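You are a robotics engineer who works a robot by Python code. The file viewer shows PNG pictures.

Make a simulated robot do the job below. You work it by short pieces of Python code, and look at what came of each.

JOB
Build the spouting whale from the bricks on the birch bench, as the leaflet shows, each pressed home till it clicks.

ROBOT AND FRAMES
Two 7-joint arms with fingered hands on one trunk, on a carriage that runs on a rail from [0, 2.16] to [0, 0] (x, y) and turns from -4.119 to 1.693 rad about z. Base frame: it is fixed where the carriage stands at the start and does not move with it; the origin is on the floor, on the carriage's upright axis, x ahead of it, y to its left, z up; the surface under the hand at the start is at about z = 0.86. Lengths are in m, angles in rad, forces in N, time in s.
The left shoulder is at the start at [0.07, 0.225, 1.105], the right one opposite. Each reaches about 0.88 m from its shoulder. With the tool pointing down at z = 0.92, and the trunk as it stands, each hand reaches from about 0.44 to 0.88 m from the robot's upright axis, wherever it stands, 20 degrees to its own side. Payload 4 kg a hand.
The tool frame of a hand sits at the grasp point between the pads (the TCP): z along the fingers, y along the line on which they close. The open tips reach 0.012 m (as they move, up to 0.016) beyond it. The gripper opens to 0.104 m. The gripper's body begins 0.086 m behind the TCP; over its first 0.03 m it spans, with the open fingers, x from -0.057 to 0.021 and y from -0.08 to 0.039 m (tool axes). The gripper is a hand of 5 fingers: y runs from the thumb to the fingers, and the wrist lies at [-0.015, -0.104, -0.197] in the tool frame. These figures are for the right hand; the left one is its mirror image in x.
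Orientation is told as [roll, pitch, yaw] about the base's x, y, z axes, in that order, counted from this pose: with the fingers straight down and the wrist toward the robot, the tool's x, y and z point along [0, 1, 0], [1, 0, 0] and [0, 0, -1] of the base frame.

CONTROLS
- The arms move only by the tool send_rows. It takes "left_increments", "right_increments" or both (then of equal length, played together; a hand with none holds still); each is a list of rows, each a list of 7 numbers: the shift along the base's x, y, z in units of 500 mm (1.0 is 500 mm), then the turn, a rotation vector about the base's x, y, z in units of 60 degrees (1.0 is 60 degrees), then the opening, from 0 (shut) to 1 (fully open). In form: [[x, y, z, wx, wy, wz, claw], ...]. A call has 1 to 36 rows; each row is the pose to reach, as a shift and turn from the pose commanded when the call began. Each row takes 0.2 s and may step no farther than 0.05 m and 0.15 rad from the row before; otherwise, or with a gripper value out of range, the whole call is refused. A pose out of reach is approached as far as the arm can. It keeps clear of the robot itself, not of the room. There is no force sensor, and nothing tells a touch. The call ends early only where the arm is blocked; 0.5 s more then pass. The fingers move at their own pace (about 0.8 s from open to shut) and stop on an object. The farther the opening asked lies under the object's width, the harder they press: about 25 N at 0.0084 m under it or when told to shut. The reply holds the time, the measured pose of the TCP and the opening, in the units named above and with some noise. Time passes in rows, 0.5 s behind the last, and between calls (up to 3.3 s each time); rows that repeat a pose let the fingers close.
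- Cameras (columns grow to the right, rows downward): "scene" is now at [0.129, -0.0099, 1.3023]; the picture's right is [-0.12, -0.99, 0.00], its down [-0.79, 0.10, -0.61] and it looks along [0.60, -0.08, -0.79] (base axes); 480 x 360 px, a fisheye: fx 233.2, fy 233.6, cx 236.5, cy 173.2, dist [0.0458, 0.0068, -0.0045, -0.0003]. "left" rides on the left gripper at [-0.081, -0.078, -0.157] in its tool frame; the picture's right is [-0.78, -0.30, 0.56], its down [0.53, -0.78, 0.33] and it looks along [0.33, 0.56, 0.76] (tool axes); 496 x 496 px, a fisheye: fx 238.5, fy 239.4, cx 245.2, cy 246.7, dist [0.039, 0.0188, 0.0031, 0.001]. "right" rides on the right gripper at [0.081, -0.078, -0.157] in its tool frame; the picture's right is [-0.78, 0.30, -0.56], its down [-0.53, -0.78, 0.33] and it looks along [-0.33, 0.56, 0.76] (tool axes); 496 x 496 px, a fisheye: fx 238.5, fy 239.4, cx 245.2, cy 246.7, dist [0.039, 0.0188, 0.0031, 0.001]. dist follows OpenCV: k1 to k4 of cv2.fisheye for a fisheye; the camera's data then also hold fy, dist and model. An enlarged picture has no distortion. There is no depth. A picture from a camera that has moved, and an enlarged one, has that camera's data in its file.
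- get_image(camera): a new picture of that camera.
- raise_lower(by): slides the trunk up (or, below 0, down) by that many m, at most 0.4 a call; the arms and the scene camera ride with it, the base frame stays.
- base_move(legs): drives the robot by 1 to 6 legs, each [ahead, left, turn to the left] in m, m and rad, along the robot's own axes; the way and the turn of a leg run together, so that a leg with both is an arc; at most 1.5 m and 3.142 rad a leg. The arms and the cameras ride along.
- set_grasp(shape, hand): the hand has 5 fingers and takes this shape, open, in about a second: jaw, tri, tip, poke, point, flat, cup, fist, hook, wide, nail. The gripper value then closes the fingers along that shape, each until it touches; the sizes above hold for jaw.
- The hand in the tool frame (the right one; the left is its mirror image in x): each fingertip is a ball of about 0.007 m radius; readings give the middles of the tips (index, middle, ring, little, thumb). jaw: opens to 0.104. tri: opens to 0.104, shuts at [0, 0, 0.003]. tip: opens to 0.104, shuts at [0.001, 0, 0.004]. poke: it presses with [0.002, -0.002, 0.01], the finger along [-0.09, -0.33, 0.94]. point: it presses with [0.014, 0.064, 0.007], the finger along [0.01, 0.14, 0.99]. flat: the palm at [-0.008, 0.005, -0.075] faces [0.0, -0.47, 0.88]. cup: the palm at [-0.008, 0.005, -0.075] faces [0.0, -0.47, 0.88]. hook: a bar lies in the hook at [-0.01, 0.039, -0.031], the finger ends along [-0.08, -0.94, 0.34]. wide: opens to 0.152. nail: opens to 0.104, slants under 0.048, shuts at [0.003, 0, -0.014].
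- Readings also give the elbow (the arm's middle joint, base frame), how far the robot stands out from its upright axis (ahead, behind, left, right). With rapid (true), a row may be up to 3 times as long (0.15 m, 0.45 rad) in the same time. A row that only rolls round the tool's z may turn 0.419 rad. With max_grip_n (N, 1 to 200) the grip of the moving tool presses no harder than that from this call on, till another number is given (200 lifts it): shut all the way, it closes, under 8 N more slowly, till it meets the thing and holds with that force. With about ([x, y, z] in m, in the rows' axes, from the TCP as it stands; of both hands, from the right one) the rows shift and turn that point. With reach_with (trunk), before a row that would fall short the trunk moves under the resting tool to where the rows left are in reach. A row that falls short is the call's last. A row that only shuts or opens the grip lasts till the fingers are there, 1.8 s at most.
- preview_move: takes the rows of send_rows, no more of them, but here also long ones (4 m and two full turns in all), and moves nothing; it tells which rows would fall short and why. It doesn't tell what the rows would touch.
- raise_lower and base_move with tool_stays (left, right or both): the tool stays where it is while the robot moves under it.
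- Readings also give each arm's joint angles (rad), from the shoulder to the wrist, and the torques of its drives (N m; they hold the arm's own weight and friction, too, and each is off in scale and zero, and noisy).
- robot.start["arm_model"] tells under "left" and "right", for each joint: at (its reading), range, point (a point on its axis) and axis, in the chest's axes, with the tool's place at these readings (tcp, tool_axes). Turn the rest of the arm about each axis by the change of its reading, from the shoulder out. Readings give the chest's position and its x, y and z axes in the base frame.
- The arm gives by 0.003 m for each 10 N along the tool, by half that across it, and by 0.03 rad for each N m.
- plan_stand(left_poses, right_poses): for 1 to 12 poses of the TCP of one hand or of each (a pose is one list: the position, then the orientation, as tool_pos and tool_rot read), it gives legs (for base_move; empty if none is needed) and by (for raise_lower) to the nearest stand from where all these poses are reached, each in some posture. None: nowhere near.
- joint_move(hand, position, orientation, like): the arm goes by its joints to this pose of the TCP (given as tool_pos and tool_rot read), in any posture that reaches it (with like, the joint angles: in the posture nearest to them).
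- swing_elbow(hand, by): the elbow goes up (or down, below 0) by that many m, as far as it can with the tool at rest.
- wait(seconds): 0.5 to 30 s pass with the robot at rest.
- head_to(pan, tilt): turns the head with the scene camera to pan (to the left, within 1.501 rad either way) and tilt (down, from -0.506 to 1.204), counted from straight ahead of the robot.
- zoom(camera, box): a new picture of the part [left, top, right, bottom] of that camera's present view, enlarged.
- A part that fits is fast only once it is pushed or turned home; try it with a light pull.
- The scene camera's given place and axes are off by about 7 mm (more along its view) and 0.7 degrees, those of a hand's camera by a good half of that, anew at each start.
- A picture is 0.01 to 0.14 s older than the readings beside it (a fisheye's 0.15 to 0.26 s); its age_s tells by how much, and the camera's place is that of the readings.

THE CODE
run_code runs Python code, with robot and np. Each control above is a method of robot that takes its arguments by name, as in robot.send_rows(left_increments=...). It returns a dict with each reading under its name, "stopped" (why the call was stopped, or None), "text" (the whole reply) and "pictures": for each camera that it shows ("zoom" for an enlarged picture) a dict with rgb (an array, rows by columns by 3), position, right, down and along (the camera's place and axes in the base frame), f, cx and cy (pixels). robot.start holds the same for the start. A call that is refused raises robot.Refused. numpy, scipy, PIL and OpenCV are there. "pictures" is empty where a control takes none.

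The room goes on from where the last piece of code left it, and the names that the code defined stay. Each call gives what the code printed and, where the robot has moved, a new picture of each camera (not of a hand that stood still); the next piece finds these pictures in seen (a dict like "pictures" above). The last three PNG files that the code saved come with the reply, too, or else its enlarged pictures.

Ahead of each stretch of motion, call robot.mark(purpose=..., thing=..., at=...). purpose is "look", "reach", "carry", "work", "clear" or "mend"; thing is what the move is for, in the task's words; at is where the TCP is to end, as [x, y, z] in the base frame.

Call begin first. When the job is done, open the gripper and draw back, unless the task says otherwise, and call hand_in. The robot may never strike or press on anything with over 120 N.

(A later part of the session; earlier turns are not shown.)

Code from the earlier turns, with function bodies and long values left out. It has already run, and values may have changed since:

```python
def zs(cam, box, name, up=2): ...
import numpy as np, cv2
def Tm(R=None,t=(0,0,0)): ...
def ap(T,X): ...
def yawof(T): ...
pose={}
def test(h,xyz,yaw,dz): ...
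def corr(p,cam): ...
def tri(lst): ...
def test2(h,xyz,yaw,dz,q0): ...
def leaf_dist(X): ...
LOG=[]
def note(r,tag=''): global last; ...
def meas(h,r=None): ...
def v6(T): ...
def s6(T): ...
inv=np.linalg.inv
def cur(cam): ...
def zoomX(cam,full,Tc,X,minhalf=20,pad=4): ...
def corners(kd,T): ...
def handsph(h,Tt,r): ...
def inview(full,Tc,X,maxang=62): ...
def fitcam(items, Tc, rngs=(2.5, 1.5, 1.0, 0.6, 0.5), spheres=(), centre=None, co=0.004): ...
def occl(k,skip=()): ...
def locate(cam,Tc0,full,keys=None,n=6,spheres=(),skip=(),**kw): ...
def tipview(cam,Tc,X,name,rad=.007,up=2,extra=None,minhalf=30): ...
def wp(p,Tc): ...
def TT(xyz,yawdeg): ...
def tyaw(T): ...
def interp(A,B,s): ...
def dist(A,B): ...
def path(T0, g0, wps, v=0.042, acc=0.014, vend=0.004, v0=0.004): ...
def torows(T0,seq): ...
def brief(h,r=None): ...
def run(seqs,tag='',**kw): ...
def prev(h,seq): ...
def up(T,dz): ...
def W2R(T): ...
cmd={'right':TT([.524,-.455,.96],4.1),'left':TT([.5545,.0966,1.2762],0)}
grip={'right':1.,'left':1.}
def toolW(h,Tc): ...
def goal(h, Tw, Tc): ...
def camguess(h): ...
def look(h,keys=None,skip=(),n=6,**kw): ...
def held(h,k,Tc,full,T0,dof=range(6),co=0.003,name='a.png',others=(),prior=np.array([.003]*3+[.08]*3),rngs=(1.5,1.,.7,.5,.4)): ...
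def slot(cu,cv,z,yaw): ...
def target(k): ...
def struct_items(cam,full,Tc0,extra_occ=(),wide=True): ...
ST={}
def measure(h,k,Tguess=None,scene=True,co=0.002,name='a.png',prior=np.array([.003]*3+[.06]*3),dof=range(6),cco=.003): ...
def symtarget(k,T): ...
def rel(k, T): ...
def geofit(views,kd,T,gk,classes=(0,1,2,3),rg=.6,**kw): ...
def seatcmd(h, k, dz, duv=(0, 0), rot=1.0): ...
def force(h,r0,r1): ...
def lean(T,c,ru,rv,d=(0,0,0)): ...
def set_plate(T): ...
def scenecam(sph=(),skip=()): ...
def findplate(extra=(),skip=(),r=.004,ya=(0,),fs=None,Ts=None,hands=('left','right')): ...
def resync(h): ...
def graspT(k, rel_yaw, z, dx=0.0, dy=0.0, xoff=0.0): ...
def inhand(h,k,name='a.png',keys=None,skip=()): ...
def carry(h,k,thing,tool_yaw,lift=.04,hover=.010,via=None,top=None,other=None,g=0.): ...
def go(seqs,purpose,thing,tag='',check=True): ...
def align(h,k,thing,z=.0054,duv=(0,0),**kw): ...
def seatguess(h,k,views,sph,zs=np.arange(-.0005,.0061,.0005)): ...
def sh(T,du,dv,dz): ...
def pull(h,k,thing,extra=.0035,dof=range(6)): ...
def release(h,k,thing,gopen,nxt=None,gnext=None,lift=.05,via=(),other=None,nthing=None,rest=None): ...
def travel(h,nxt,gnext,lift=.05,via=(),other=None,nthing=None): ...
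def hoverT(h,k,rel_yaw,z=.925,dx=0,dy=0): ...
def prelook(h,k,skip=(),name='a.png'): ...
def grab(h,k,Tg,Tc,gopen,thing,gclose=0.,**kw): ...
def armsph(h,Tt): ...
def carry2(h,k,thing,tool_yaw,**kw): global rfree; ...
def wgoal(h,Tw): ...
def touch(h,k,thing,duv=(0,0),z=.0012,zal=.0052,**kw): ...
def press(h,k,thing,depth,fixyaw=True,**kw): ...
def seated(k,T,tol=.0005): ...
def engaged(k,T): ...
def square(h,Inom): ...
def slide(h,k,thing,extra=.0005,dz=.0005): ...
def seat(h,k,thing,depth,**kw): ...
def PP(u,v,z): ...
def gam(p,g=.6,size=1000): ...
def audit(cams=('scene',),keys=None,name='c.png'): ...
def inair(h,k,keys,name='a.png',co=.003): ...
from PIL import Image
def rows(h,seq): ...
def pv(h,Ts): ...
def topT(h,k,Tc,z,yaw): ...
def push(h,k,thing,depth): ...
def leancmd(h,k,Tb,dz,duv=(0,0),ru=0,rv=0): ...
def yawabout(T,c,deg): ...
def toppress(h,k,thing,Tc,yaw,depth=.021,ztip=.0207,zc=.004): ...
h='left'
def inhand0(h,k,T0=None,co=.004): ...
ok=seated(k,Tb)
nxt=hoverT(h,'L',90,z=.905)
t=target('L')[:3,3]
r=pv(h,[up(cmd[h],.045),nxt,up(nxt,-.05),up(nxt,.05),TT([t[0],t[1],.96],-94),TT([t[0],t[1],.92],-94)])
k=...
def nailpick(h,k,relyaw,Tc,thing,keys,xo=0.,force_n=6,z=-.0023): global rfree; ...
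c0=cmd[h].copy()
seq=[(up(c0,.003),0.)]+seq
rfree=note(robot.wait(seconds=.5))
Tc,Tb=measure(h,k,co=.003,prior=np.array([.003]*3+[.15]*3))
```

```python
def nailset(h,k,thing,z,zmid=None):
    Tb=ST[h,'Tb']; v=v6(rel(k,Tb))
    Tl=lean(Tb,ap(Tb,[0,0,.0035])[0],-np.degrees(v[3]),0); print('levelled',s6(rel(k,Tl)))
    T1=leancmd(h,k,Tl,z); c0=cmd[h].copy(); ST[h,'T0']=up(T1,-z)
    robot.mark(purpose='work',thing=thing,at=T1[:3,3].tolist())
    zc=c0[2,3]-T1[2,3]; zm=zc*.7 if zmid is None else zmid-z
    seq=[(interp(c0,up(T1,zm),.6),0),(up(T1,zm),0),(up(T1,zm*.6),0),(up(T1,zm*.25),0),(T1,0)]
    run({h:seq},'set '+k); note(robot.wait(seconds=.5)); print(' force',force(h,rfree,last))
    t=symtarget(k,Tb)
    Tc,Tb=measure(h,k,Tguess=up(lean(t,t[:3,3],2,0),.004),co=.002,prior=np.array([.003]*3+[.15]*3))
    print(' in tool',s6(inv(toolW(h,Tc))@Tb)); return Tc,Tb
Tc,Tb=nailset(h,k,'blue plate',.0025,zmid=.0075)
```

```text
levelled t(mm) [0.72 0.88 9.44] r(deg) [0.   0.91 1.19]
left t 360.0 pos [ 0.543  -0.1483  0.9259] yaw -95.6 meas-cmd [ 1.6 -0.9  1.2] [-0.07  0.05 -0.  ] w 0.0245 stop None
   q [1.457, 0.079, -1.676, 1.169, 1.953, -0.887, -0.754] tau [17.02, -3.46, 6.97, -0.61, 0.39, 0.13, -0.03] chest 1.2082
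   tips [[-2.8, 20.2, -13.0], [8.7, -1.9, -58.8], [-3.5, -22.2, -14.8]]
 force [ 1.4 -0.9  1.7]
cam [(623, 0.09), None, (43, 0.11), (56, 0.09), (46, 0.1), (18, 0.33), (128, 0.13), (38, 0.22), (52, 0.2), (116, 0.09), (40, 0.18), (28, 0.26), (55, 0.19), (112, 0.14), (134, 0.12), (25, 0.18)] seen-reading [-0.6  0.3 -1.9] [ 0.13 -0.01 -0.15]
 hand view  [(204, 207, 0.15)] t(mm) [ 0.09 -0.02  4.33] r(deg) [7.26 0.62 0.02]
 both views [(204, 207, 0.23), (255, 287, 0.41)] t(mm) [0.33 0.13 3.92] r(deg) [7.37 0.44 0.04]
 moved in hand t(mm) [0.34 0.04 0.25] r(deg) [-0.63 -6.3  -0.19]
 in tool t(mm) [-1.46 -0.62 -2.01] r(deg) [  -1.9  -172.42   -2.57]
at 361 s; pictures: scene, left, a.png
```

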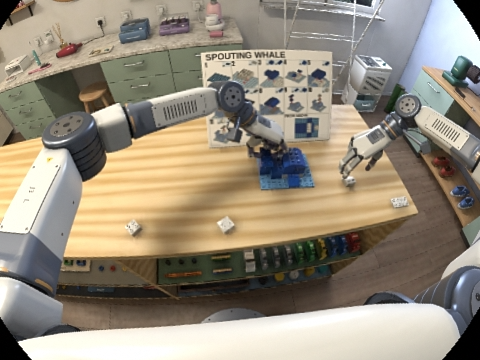

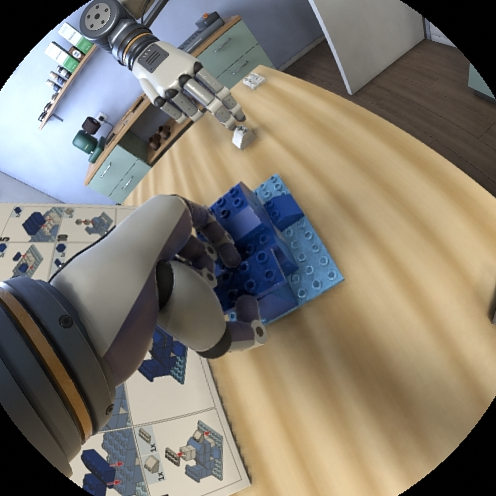

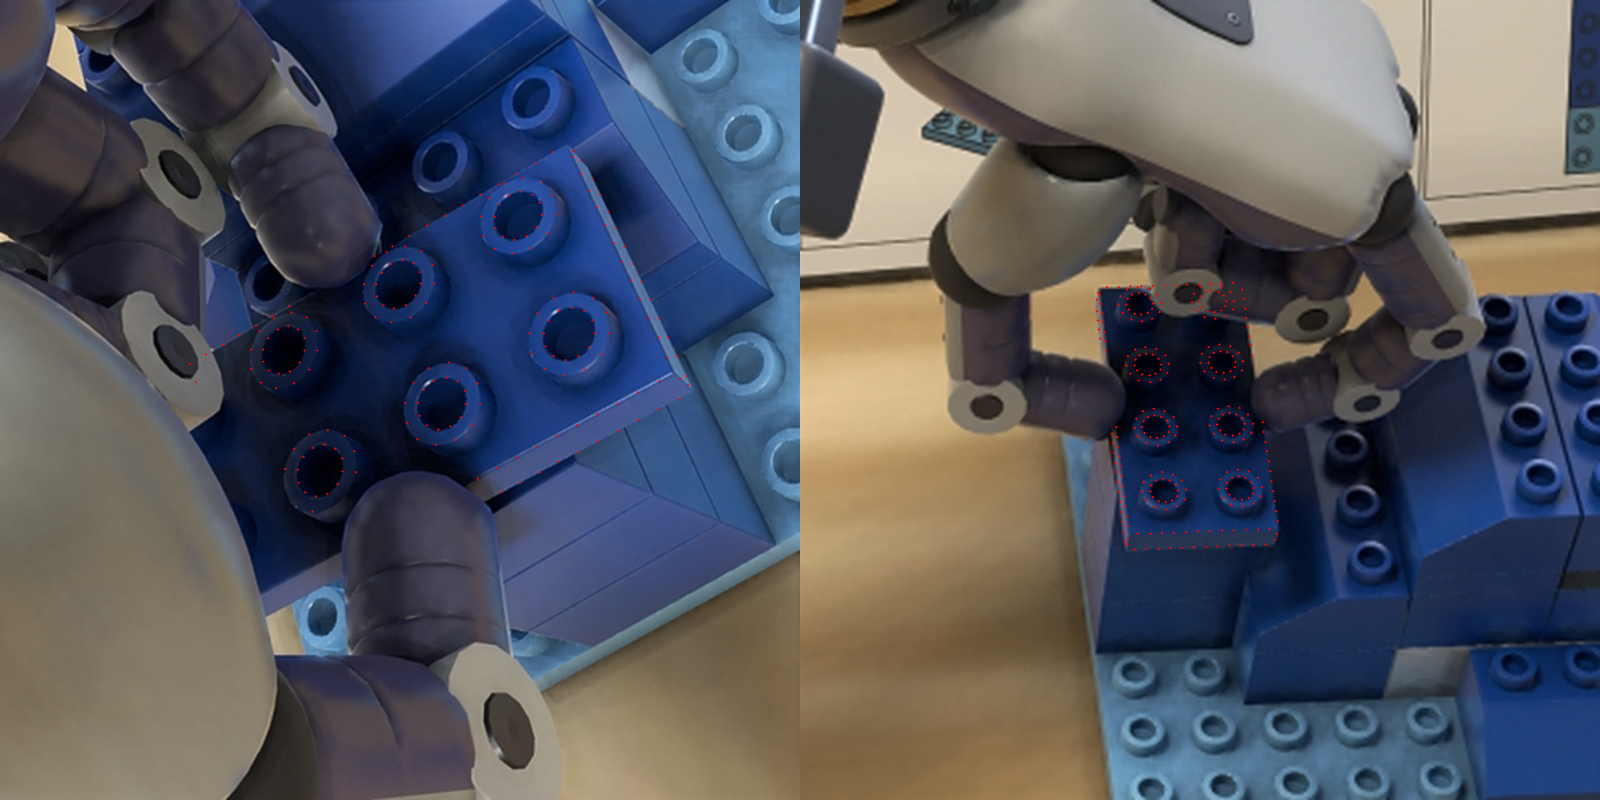

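```python
def nailoff(h,k,thing,Tc,yaw,dz=-.002):
    global rfree
    c0=cmd[h].copy(); Tt=topT(h,k,Tc,.037,yaw)
    if dz:
        robot.mark(purpose='work',thing=thing,at=up(c0,dz)[:3,3].tolist())
        run({h:[(up(c0,dz*.5),0.),(up(c0,dz),0.)]},'level '+k)
    c1=up(c0,dz)
    robot.mark(purpose='clear',thing=thing,at=Tt[:3,3].tolist())
    seq=[(c1,.37)]+[(T_,.37) for T_,g_ in path(c1,.37,[(up(c1,.014),.37,.006),(Tt,.37,0)],vend=.003)]
    run({h:seq},'release '+k,max_grip_n=200)
    rfree=note(robot.set_grasp(shape='tri',hand=h)); grip[h]=1.
    Tc,Tb=measure(h,k,Tguess=up(symtarget(k,ST[h,'Tb']),.0036),co=.001,prior=np.array([.003]*3+[.15]*3)); print(engaged(k,Tb)); return Tc,Tb
Tc,Tb=nailoff(h,k,'blue plate',Tc,-94.3)
```

```text
left t 361.4 pos [ 0.5424 -0.1482  0.9247] yaw -95.5 meas-cmd [ 1.  -0.8  2. ] [-0.07  0.05  0.11] w 0.0251 stop None
   q [1.456, 0.079, -1.676, 1.173, 1.951, -0.883, -0.752] tau [15.43, -2.8, 5.37, 0.92, 0.48, -0.15, 0.01] chest 1.2081
   tips [[-2.8, 20.2, -13.0], [8.7, -1.9, -58.8], [-3.5, -22.2, -14.8]]
left t 363.4 pos [ 0.5407 -0.1471  0.9592] yaw -94.3 meas-cmd [ 0.8 -0.9 -0.6] [ 0.12  0.04 -0.04] w 0.0401 stop None
   q [1.553, 0.087, -1.695, 1.22, 1.984, -0.902, -0.67] tau [18.62, -2.01, 7.6, -1.07, 0.4, 0.38, -0.18] chest 1.2038
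   tips [[-1.1, 27.5, -14.3], [8.9, -4.7, -46.6], [-1.2, -26.8, -15.0]]
cam [(720, 0.11), None, (43, 0.14), (51, 0.14), (46, 0.11), (26, 0.19), (130, 0.13), (38, 0.21), (55, 0.23), (186, 0.1), (46, 0.15), (28, 0.3), (67, 0.23), (110, 0.16), (143, 0.18), (41, 0.13)] seen-reading [ 0.4 -0.1 -1.1] [ 0.01  0.05 -0.2 ]
 hand view  [(290, 295, 0.16)] t(mm) [0.23 0.09 3.14] r(deg) [ 3.25  0.58 -0.31]
 both views [(290, 295, 0.15), (290, 306, 0.27)] t(mm) [0.22 0.1  3.14] r(deg) [ 3.32  0.6  -0.26]
 moved in hand t(mm) [  3.58   1.54 -34.81] r(deg) [ 1.09 -4.17 -1.32]
True
at 364 s; pictures: scene, left, a.png
```

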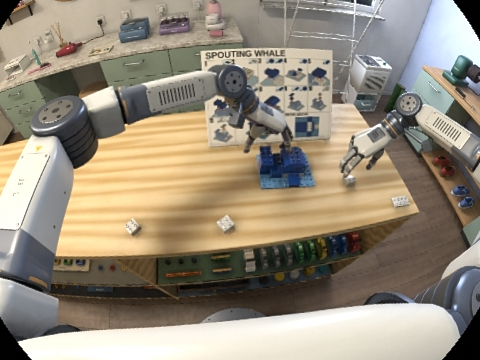

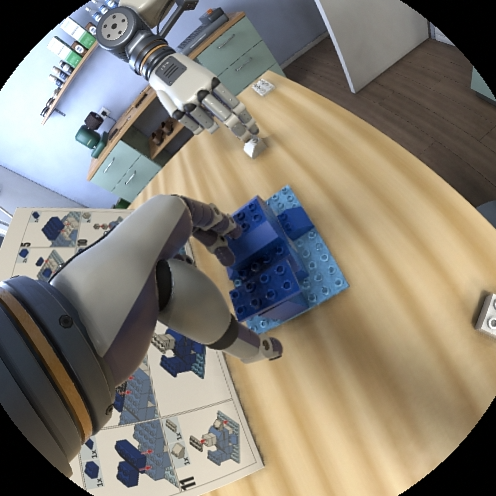

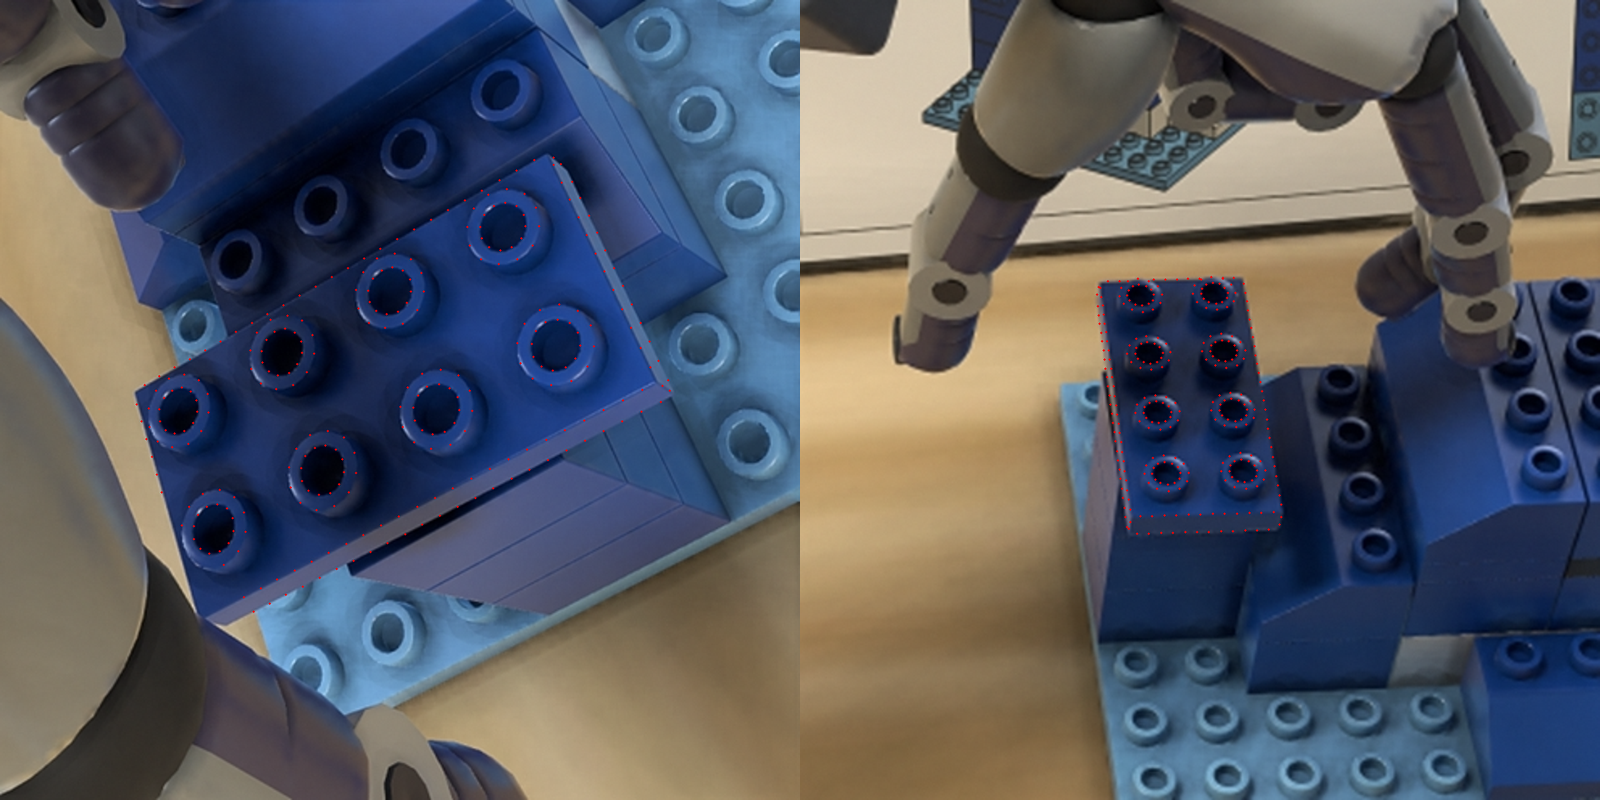

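```python
Tc,Tb=toppress(h,k,'blue plate',Tc,-94.3,depth=.017); print(seated(k,Tb))
```

```text
left t 369.9 pos [ 0.5408 -0.147   0.9592] yaw -94.3 meas-cmd [ 0.9 -0.8 -0.6] [ 0.    0.05 -0.04] w 0.0207 stop None
   q [1.553, 0.087, -1.695, 1.218, 1.984, -0.904, -0.672] tau [18.49, -1.97, 7.97, -0.92, 0.51, 0.38, -0.06] chest 1.2038
   tips [[-7.0, 48.3, 6.2], [9.0, 4.1, 3.9], [-1.4, -3.7, 3.2]]
Traceback (most recent call last):
  File "code147", line 1, in <module>
    Tc,Tb=toppress(h,k,'blue plate',Tc,-94.3,depth=.017); print(seated(k,Tb))
          ~~~~~~~~^^^^^^^^^^^^^^^^^^^^^^^^^^^^^^^^^^^^^^
  File "code126", line 5, in toppress
    assert last[h+'_gripper_width']<.004
           ^^^^^^^^^^^^^^^^^^^^^^^^^^^^^
AssertionError
at 370 s; pictures: scene, left
```

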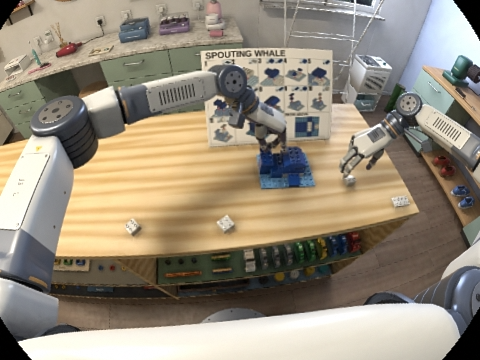

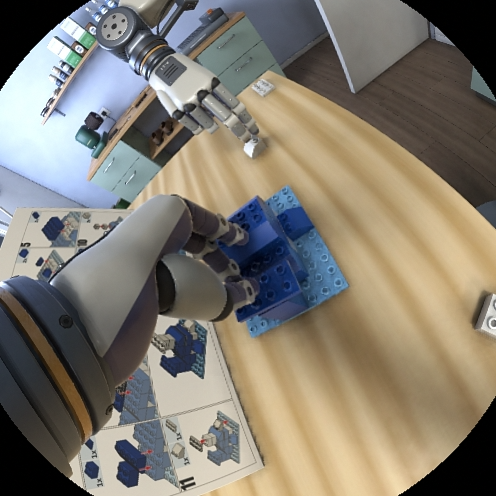

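```python
r=robot.preview_move(left_increments=[[0,0,0,0,0,0,0.]]); P=np.array(r['left fingertips at the last pose, as now bent (base frame)']); print(np.round(ap(inv(cmd[h]),P)*1000,1))
for e in LOG[-4:]: print(e[0],e[1]['time_s'],e[1]['left_fingertips'])
z=robot.zoom(camera='left',box=[150,180,300,330]); Image.fromarray(z['pictures']['zoom']['rgb']).resize((900,900)).save('a.png')
zs('scene',[245,115,305,175],'b.png')
```

```text
[[ -8.3  35.5   4.8]
 [ 10.2   1.    2.8]
 [ 25.8  -6.1 -54.2]
 [ 36.7  -6.9 -60.2]
 [ -1.7   1.9   2.8]]
level L 361.4 [[-0.0028, 0.0202, -0.013], [0.0087, -0.0019, -0.0588], [0.0258, -0.0047, -0.0659], [0.0363, -0.0057, -0.0709], [-0.0035, -0.0222, -0.0148]]
release L 363.4 [[-0.0011, 0.0275, -0.0143], [0.0089, -0.0047, -0.0466], [0.025, -0.0066, -0.0564], [0.0358, -0.009, -0.0618], [-0.0012, -0.0268, -0.015]]
 364.3 [[-0.007, 0.0569, 0.0036], [0.0092, 0.0524, 0.0046], [0.025, -0.0066, -0.0564], [0.0358, -0.009, -0.0618], [-0.001, -0.0581, 0.0023]]
shut 369.9 [[-0.007, 0.0483, 0.0062], [0.009, 0.0041, 0.0039], [0.026, -0.0065, -0.055], [0.0362, -0.0082, -0.0618], [-0.0014, -0.0037, 0.0032]]
7.62 times; it has an f, cx and cy of its own
at 372 s; pictures: scene, left, a.png, b.png
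```

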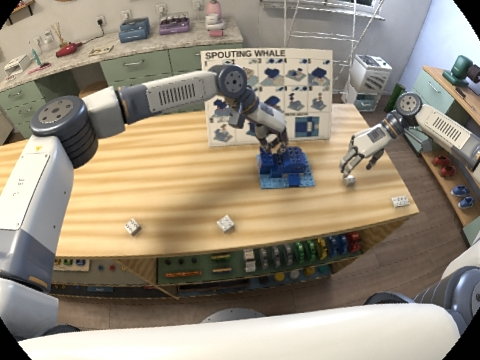

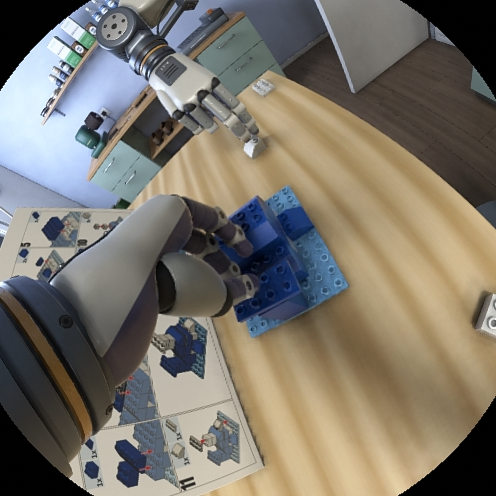

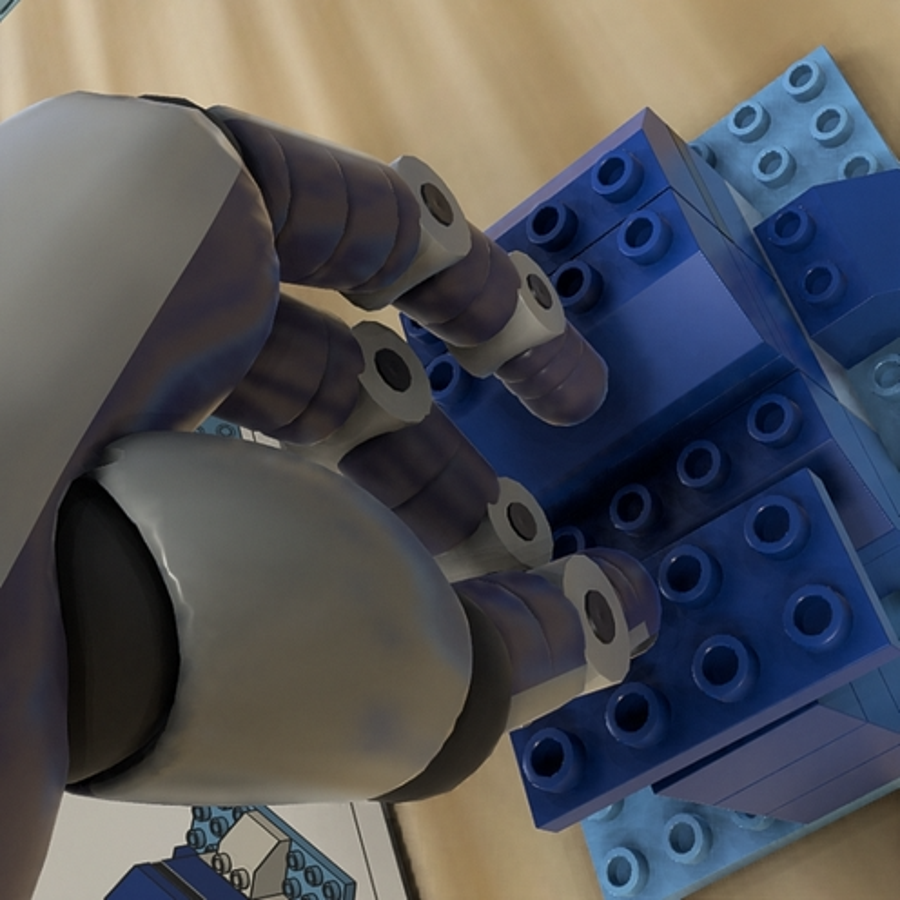

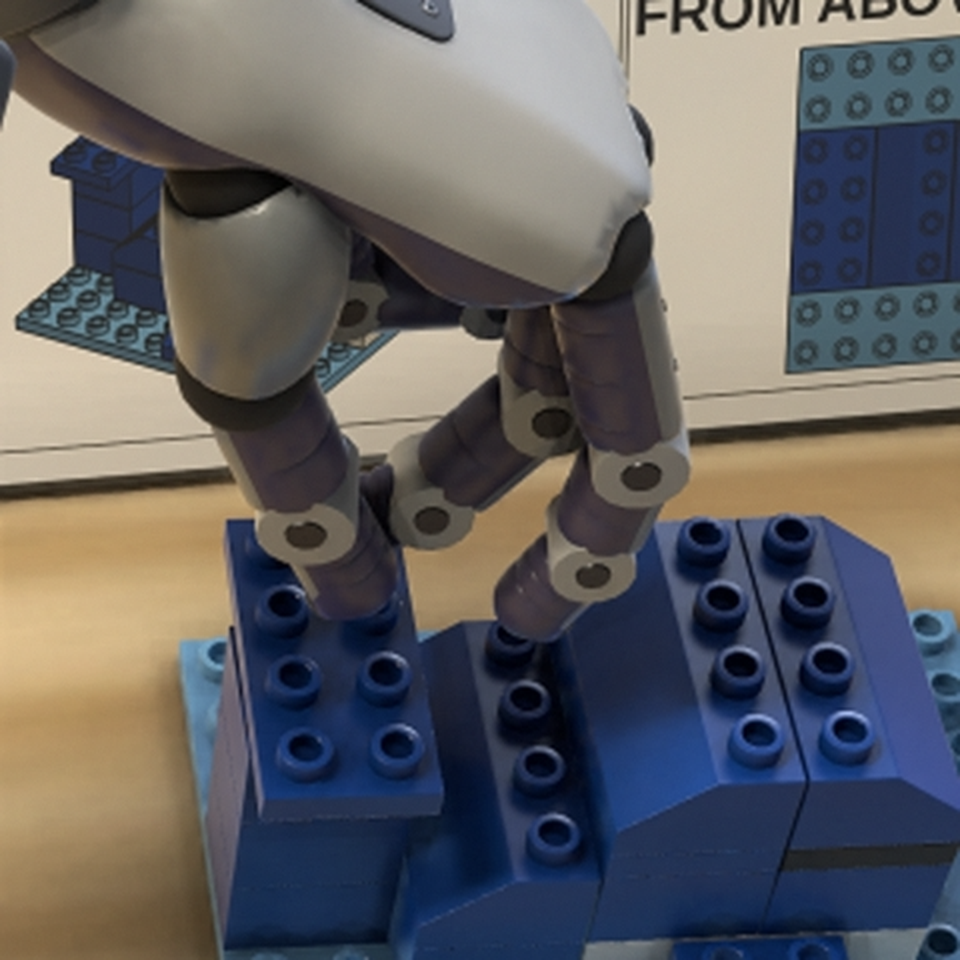

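```python
for i in range(4):
    note(robot.wait(seconds=1.5)); print(last['time_s'],last['left_fingertips'][0],last['left_gripper_width'])
    if last['left_fingertips'][0][1]<.006: break
```

```text
373.9 [-0.0086, 0.0077, 0.004] 0.0
375.4 [-0.0081, 0.009, 0.0038] 0.0
376.9 [-0.0081, 0.009, 0.0038] 0.0
378.4 [-0.0081, 0.009, 0.0038] 0.0
at 378 s; pictures: scene, left
```

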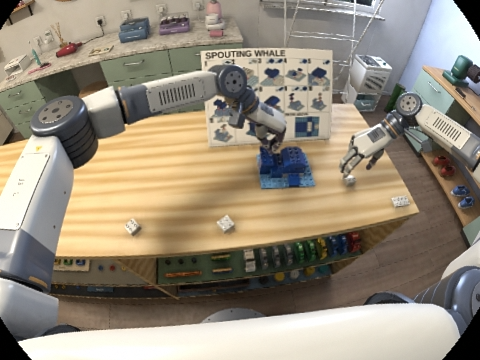

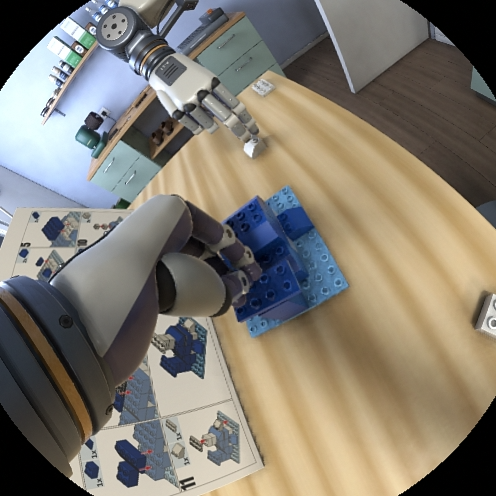

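```python
ft=np.array(last['left_fingertips'])[[0,1,4]]; print(ft, ft.mean(0))
def toppress2(h,k,thing,Tc,yaw,depth=.021,ztip=.0207,zc=.004):
    ft=np.array(last[h+'_fingertips'])[[0,1,4]].mean(0)
    T0=topT(h,k,Tc,ztip,yaw)@Tm(None,[-ft[0],-ft[1],0]); ST[h,'T0']=T0; c0=cmd[h].copy(); za=zc+.004
    robot.mark(purpose='work',thing=thing,at=T0[:3,3].tolist())
    seq=[(interp(c0,up(T0,za),s),0.) for s in (.5,1.)]+[(up(T0,zc+.0005),0.)]
    n=int(np.ceil((zc+depth)/.0048)); seq+=[(up(T0,z),0.) for z in list(np.linspace(zc,-depth,n+1)[1:])+[-depth]*2]
    run({h:seq},'toppress '+k); print(' force',force(h,rfree,last))
    return measure(h,k,Tguess=up(symtarget(k,ST[h,'Tb']),.0005),co=0.0005)
rfree=last
Tc,Tb=toppress2(h,k,'blue plate',Tc,-94.3,depth=.017); print(seated(k,Tb))
```

```text
[[-0.0081  0.009   0.0038]
 [ 0.01   -0.0078 -0.0015]
 [-0.0003  0.0058 -0.0004]] [0.0005 0.0023 0.0006]
left t 380.4 pos [ 0.5392 -0.1468  0.943 ] yaw -94.0 meas-cmd [ 0.2 -3.3 15.7] [-1.26 -0.04  0.04] w 0.0 stop None
   q [1.511, 0.093, -1.688, 1.216, 1.962, -0.874, -0.686] tau [5.18, -1.42, -5.24, -0.04, -1.54, -2.49, -0.43] chest 1.2032
   tips [[-7.4, 6.1, 3.4], [10.0, -7.8, -1.5], [-0.3, 5.8, -0.4]]
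 force [ 1.4 -2.8 28.5]
cam [(696, 0.08), None, (42, 0.17), (57, 0.09), (44, 0.06), None, (128, 0.13), (38, 0.18), (49, 0.2), (113, 0.11), (46, 0.12), (27, 0.32), (49, 0.23), (125, 0.15), (122, 0.1), (41, 0.08)] seen-reading [ 0.4 -1.2  1. ] [ 0.07 -0.1  -0.21]
 hand view  [(146, 155, 0.17)] t(mm) [ 0.36  0.12 -0.08] r(deg) [ 0.31 -0.07 -0.05]
 both views [(147, 155, 0.26), (147, 168, 0.41)] t(mm) [0.18 0.04 0.11] r(deg) [0.32 0.13 0.01]
 moved in hand t(mm) [-2.15 -1.54 11.02] r(deg) [-0.65 -3.38 -0.04]
 corner heights [ 0.32  0.25 -0.03 -0.1 ]
True
at 380 s; pictures: scene, left, a.png
```

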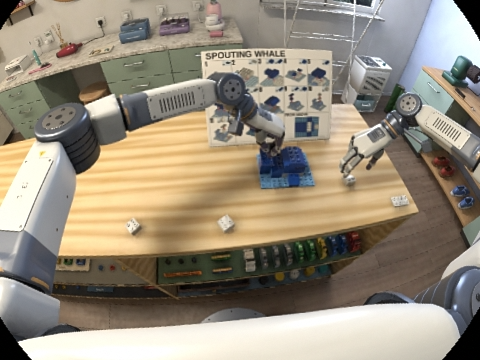

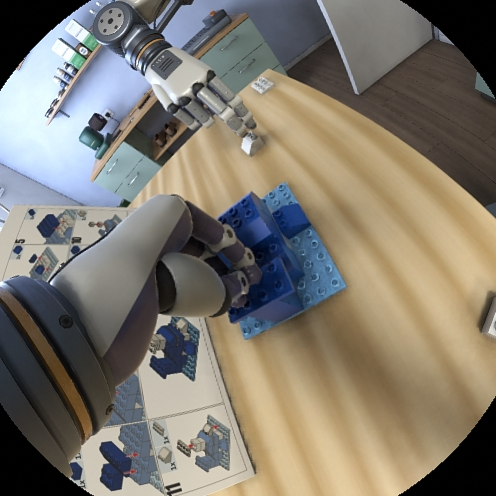

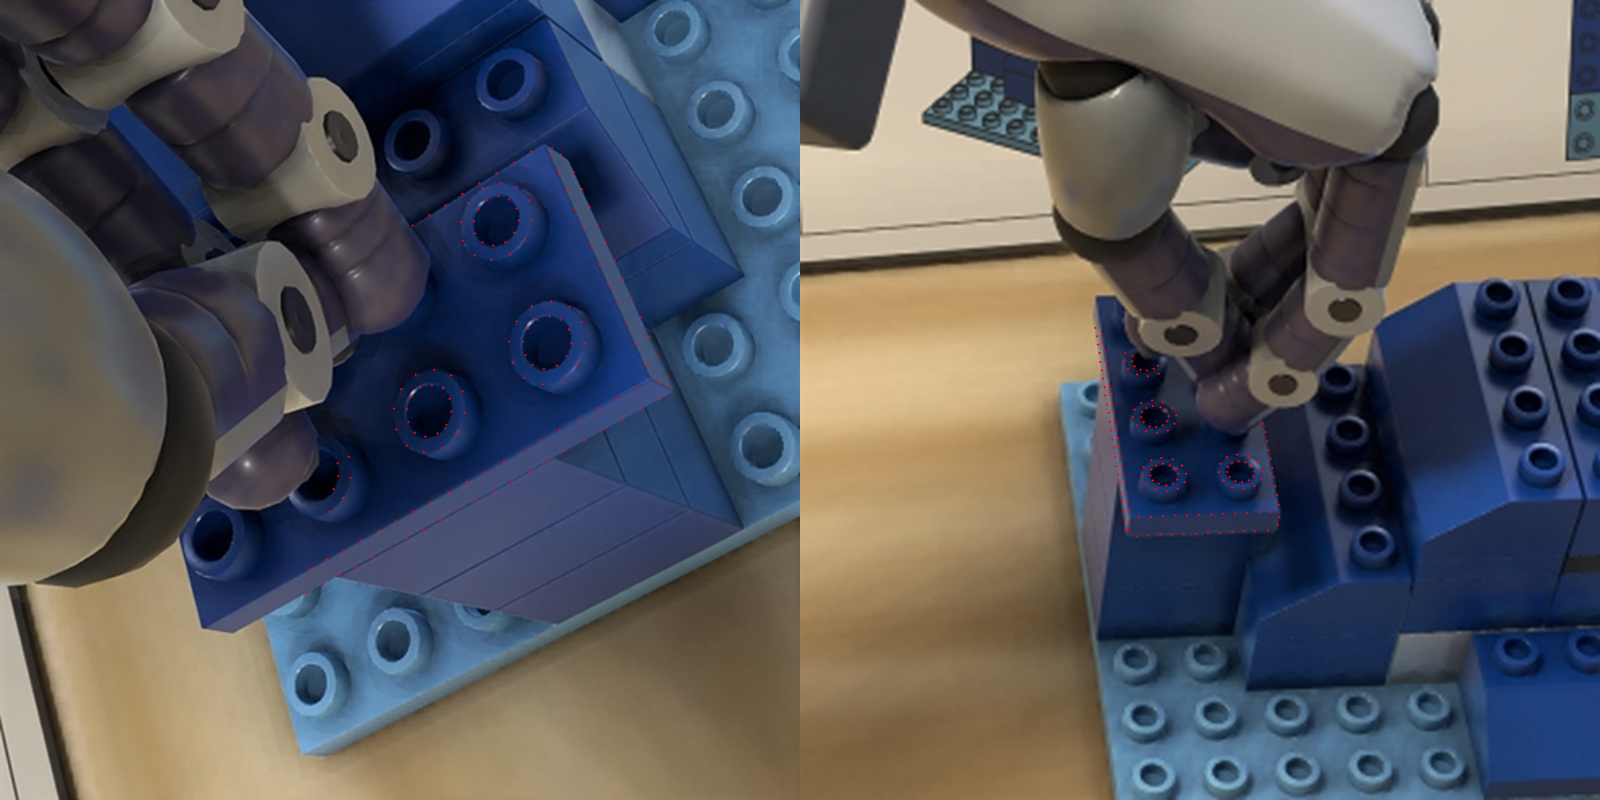

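```python
def platepull(h,k,thing,Tc,yaw):
    global rfree
    T0=ST[h,'T0']; c0=cmd[h].copy(); zt=c0[2,3]-T0[2,3]
    # unloaded command for the grip pose: reuse the free-air calibration in T0
    t=target(k)[:3,3]; Tg=up(ST[h,'Tfree'],.0075-.0207)
    robot.mark(purpose='work',thing=thing,at=Tg[:3,3].tolist())
    seq=[(up(T0,z),0.) for z in np.linspace(zt,.005,5)[1:]]+[(up(T0,.005),.45)]
    run({h:seq},'open for pull'); rfree=last; print(last[h+'_gripper_width'])
    assert last[h+'_gripper_width']>.042 and min(last[h+'_fingertips'][0][1],last[h+'_fingertips'][1][1],-last[h+'_fingertips'][4][1])>.026
    c1=cmd[h].copy()
    run({h:[(interp(c1,Tg,s),.45) for s in (.25,.65,.92,1.)]+[(Tg,0.)]},'grip for pull')
    ST[h,'rest']=Tg
    z1=meas(h)[2,3]; run({h:[(up(Tg,.002),0.)]+[(up(Tg,.004),0.)]*3},'pull '+k); print(' rose',round((meas(h)[2,3]-z1)*1000,1),'force',force(h,rfree,last))
    return measure(h,k,Tguess=symtarget(k,ST[h,'Tb']),co=0.0005)
ST[h,'Tfree']=ST[h,'T0']@Tm(None,[.0005,.0023,0])
Tc,Tb=platepull(h,k,'blue plate',Tc,-94.3); print(seated(k,Tb))
```

```text
left t 382.4 pos [ 0.5394 -0.1439  0.9497] yaw -94.2 meas-cmd [ 0.4 -0.4  0.4] [-0.06 -0.12 -0.14] w 0.0456 stop None
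   q [1.522, 0.098, -1.693, 1.23, 1.948, -0.888, -0.667] tau [17.65, -2.99, 8.03, -0.63, 0.44, 0.42, -0.08] chest 1.2097
   tips [[-8.4, 30.6, 4.1], [9.2, 30.4, 4.1], [-0.2, -30.6, 2.4]]
0.0456
left t 385.1 pos [ 0.5406 -0.1463  0.931 ] yaw -94.2 meas-cmd [ 1.3 -0.4 -0.1] [-0.06 -0.12 -0.14] w 0.023 stop None
   q [1.485, 0.084, -1.696, 1.208, 1.93, -0.873, -0.682] tau [18.06, -2.01, 7.96, -0.43, 0.44, 0.58, -0.05] chest 1.2097
   tips [[-8.5, 17.7, 4.0], [9.2, 18.3, 3.9], [0.0, -22.1, 3.4]]
left t 386.1 pos [ 0.5406 -0.1471  0.9337] yaw -94.2 meas-cmd [ 1.3 -1.2 -1.4] [-0.01 -0.13 -0.14] w 0.0229 stop None
   q [1.491, 0.086, -1.695, 1.211, 1.93, -0.878, -0.677] tau [18.8, -3.04, 7.79, -0.8, 0.42, 0.59, -0.05] chest 1.2097
   tips [[-8.5, 17.7, 4.0], [9.2, 18.3, 3.9], [0.0, -22.1, 3.4]]
 rose 2.7 force [-0.6  0.4 -0.1]
cam [(629, 0.09), None, (42, 0.2), (57, 0.13), (46, 0.11), None, (129, 0.12), (38, 0.18), (47, 0.22), (91, 0.1), (33, 0.18), (27, 0.29), (43, 0.21), (112, 0.11), (111, 0.15), (20, 0.08)] seen-reading [-0.8 -1.2 -3.7] [-1.16  0.23 -0.38]
 hand view  [(194, 197, 0.15)] t(mm) [-0.05  0.03  0.08] r(deg) [0.21 0.05 0.02]
 both views [(196, 199, 0.19), (254, 274, 0.3)] t(mm) [ 0.04  0.07 -0.08] r(deg) [ 0.11 -0.08  0.01]
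 moved in hand t(mm) [ 0.16 -0.51 13.8 ] r(deg) [0.21 0.02 0.35]
 corner heights [-0.04 -0.   -0.17 -0.12]
True
at 386 s; pictures: scene, left, a.png
```

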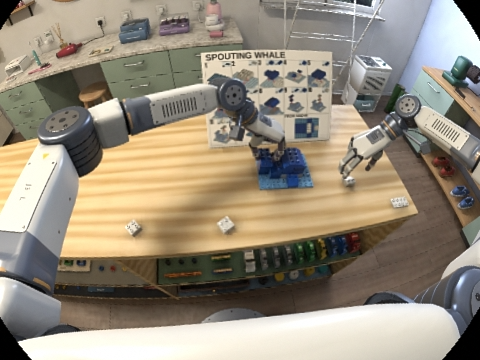

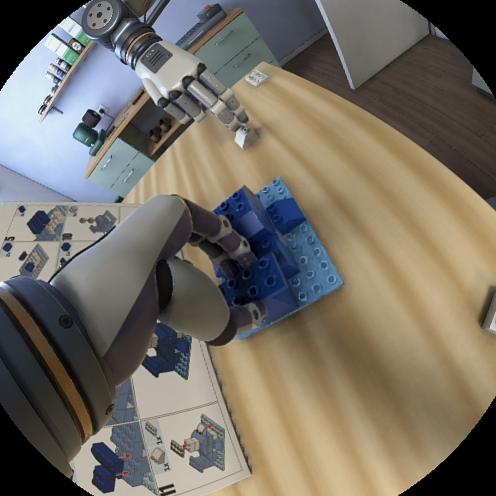

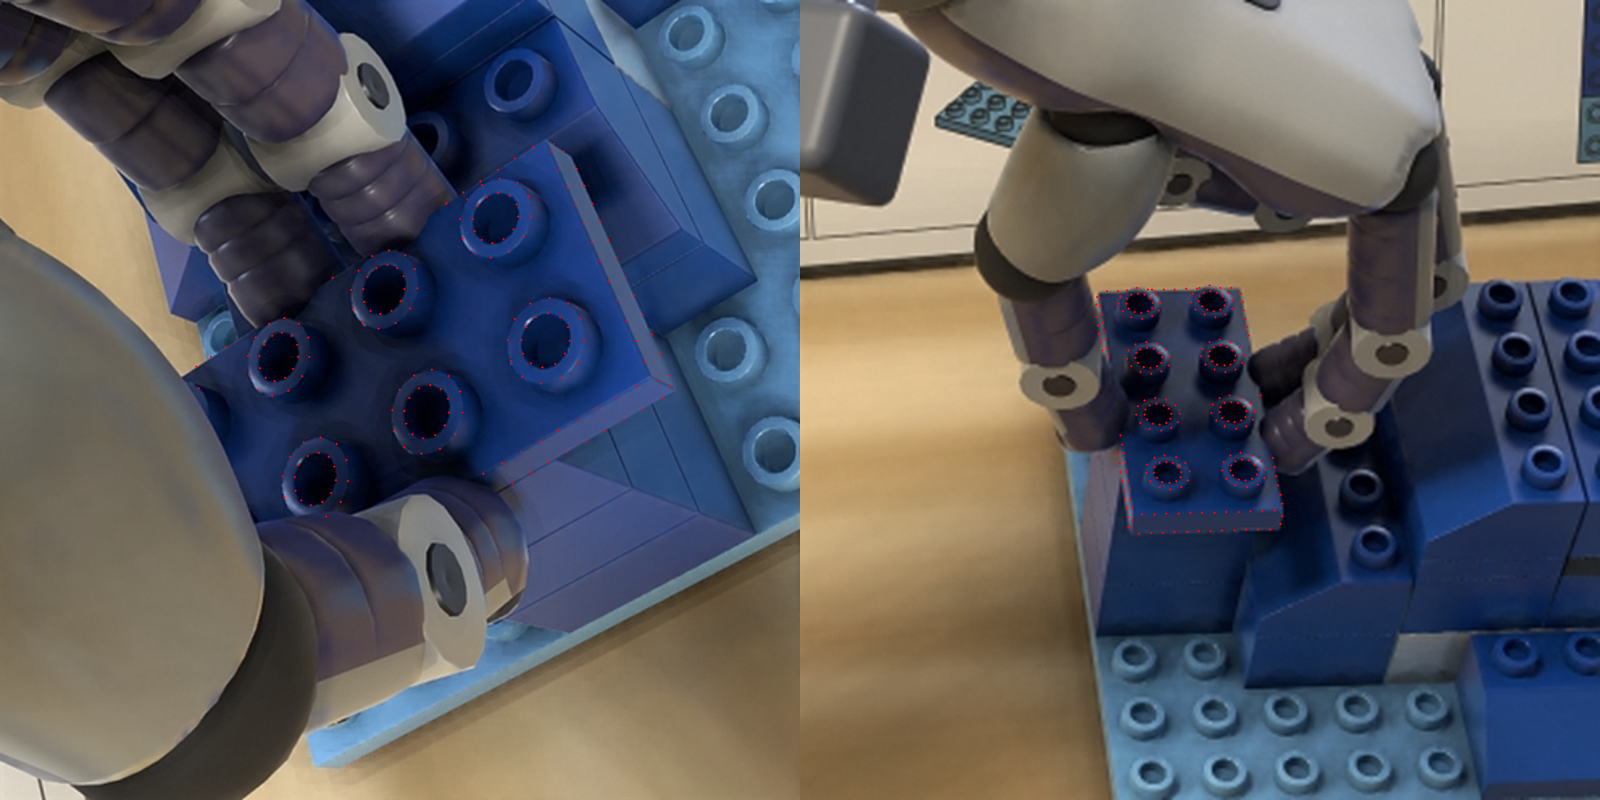

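```python
nxt=hoverT(h,'G',0,z=.925); t=target('G')[:3,3]; print(t,target('K')[:3,3],target('T')[:3,3],target('Q')[:3,3])
r=pv(h,[up(cmd[h],.04),nxt,up(nxt,-.046),up(nxt,.05),TT([t[0],t[1],.985],-94),TT([t[0],t[1],.93],-94),TT([t[0],t[1],1.01],-94)])
if 'every row is in reach' in r['text']:
    release(h,k,'blue plate',.42,nxt,.48,lift=.04,nthing='white brick')
    findplate(r=.005,ya=(-1,0,1))
    audit(('scene',))
    k='G'; Tc=prelook(h,k,name='b.png')
```

```text
[ 0.5348 -0.2266  0.9284] [ 0.5348 -0.2266  0.9476] [ 0.5348 -0.2266  0.9668] [ 0.5312 -0.2745  0.8644]
every row is in reach
left fingertips at the last pose, as now bent (base frame): [[0.526, -0.245, 1.006], [0.543, -0.247, 1.006], [0.561, -0.224, 1.075], [0.573, -0.224, 1.08], [0.537, -0.205, 1.007]]
left t 387.8 pos [ 0.54   -0.146   0.9304] yaw -94.2 meas-cmd [ 0.7 -0.1 -0.7] [-0.06 -0.12 -0.14] w 0.0438 stop None
   q [1.484, 0.086, -1.695, 1.208, 1.925, -0.873, -0.681] tau [18.0, -2.74, 7.15, -0.64, 0.39, 0.4, -0.01] chest 1.2097
   tips [[-8.9, 29.4, 4.6], [9.6, 28.7, 3.8], [0.6, -29.9, 3.2]]
left t 391.1 pos [0.3927 0.2275 0.9248] yaw -47.6 meas-cmd [-0.5 -2.4 -1.5] [ 0.11 -0.29 -0.15] w 0.0484 stop None
   q [1.754, 1.407, -2.103, 2.351, 1.201, -0.663, 0.215] tau [6.89, -3.26, 6.4, 1.6, 0.01, 0.51, -0.08] chest 1.2093
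   tips [[-8.8, 31.2, 4.2], [8.5, 32.2, 4.4], [-1.3, -32.9, 3.1]]
plate moved t(mm) [-2.55 -0.01  0.  ] r(deg) [0.  0.  0.4] [(841, 864, 0.18)] [ 0.5362 -0.2081  0.858 ] -93.9
B [(23, 24, 0.28)] dz 0.20 tilt -0.37 -0.15
J [(50, 57, 0.17)] dz 0.17 tilt -0.41 0.04
I [(35, 45, 0.28)] dz 0.45 tilt 0.29 0.37
R [(138, 145, 0.38)] dz -0.52 tilt -1.38 0.43
D [(25, 26, 0.36)] dz 0.29 tilt -0.08 0.43
M [(45, 52, 0.24)] dz 0.41 tilt 0.10 -1.54
E [(180, 204, 0.28)] dz 0.04 tilt 0.01 0.35
C [(26, 46, 0.29)] dz -0.12 tilt -0.10 0.24
F [(28, 28, 0.23)] dz 0.22 tilt 0.12 -0.09
S [(31, 55, 0.47)] dz -1.64 tilt -0.95 -0.27
N [(206, 217, 0.39)] dz -0.02 tilt -0.05 0.36
A [(221, 245, 0.35)] dz -0.06 tilt -0.16 0.25
H [(18, 39, 0.32)] dz -0.36 tilt -0.16 0.01
L [(287, 304, 0.24)] dz -0.02 tilt -0.00 -0.04
cam {'G': (171, np.float64(0.05)), 'K': (181, np.float64(0.04)), 'Q': (145, np.float64(0.11)), 'PL': (760, np.float64(0.12))}
  seen-reading [ 0.2  2.8 -0.2] [-0.    0.07 -0.17]  seen-cmd [-0.6  0.4 -1.8]
 part G [(171, 175, 0.29)] t(mm) [ 0.03 -0.    0.  ] r(deg) [ 0.    0.   -0.08]
at 392 s; pictures: scene, left, c.png, b.png
```

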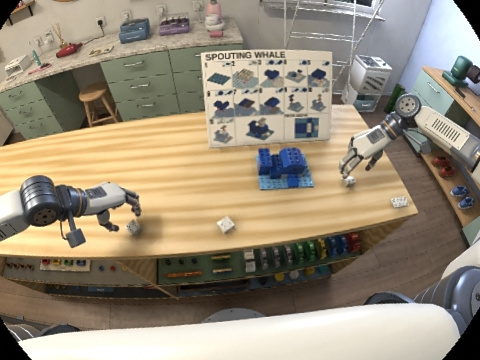

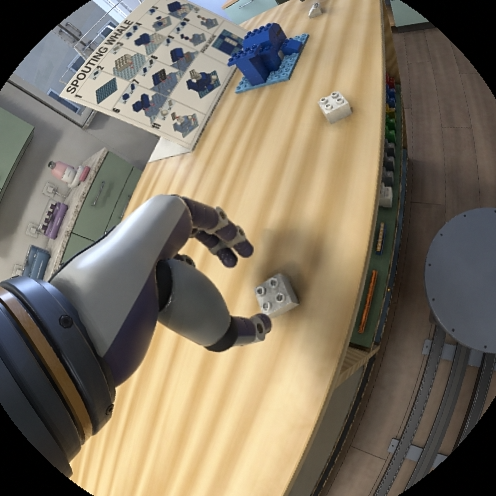

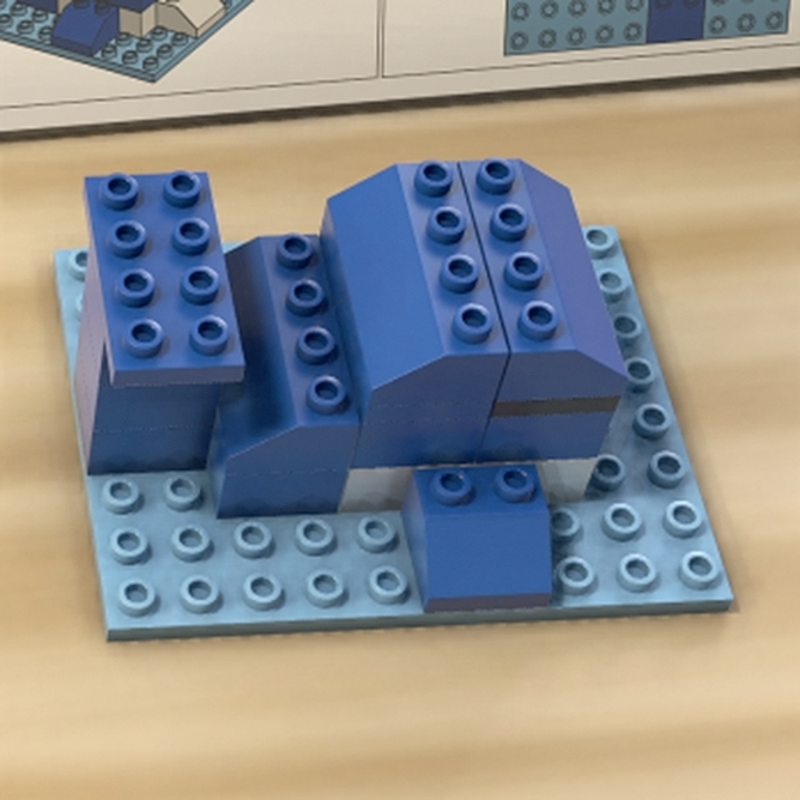

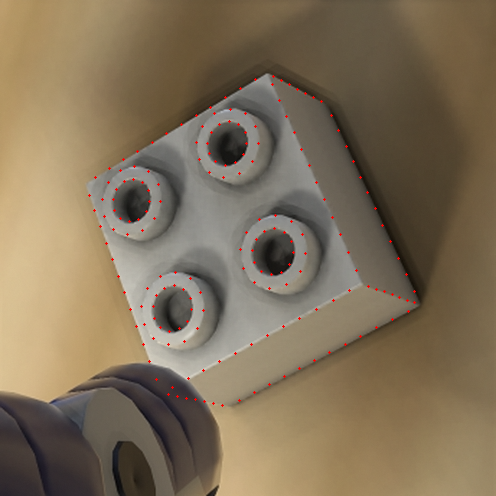

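```python
zs('scene',[268,85,334,151],'a.png'); zs('scene',[205,105,290,150],'b.png'); zs('scene',[292,108,330,146],'c.png')
```

```text
6.35 times; it has an f, cx and cy of its own
5.45 times; it has an f, cx and cy of its own
7.68 times; it has an f, cx and cy of its own
at 392 s; pictures: a.png, b.png, c.png
```

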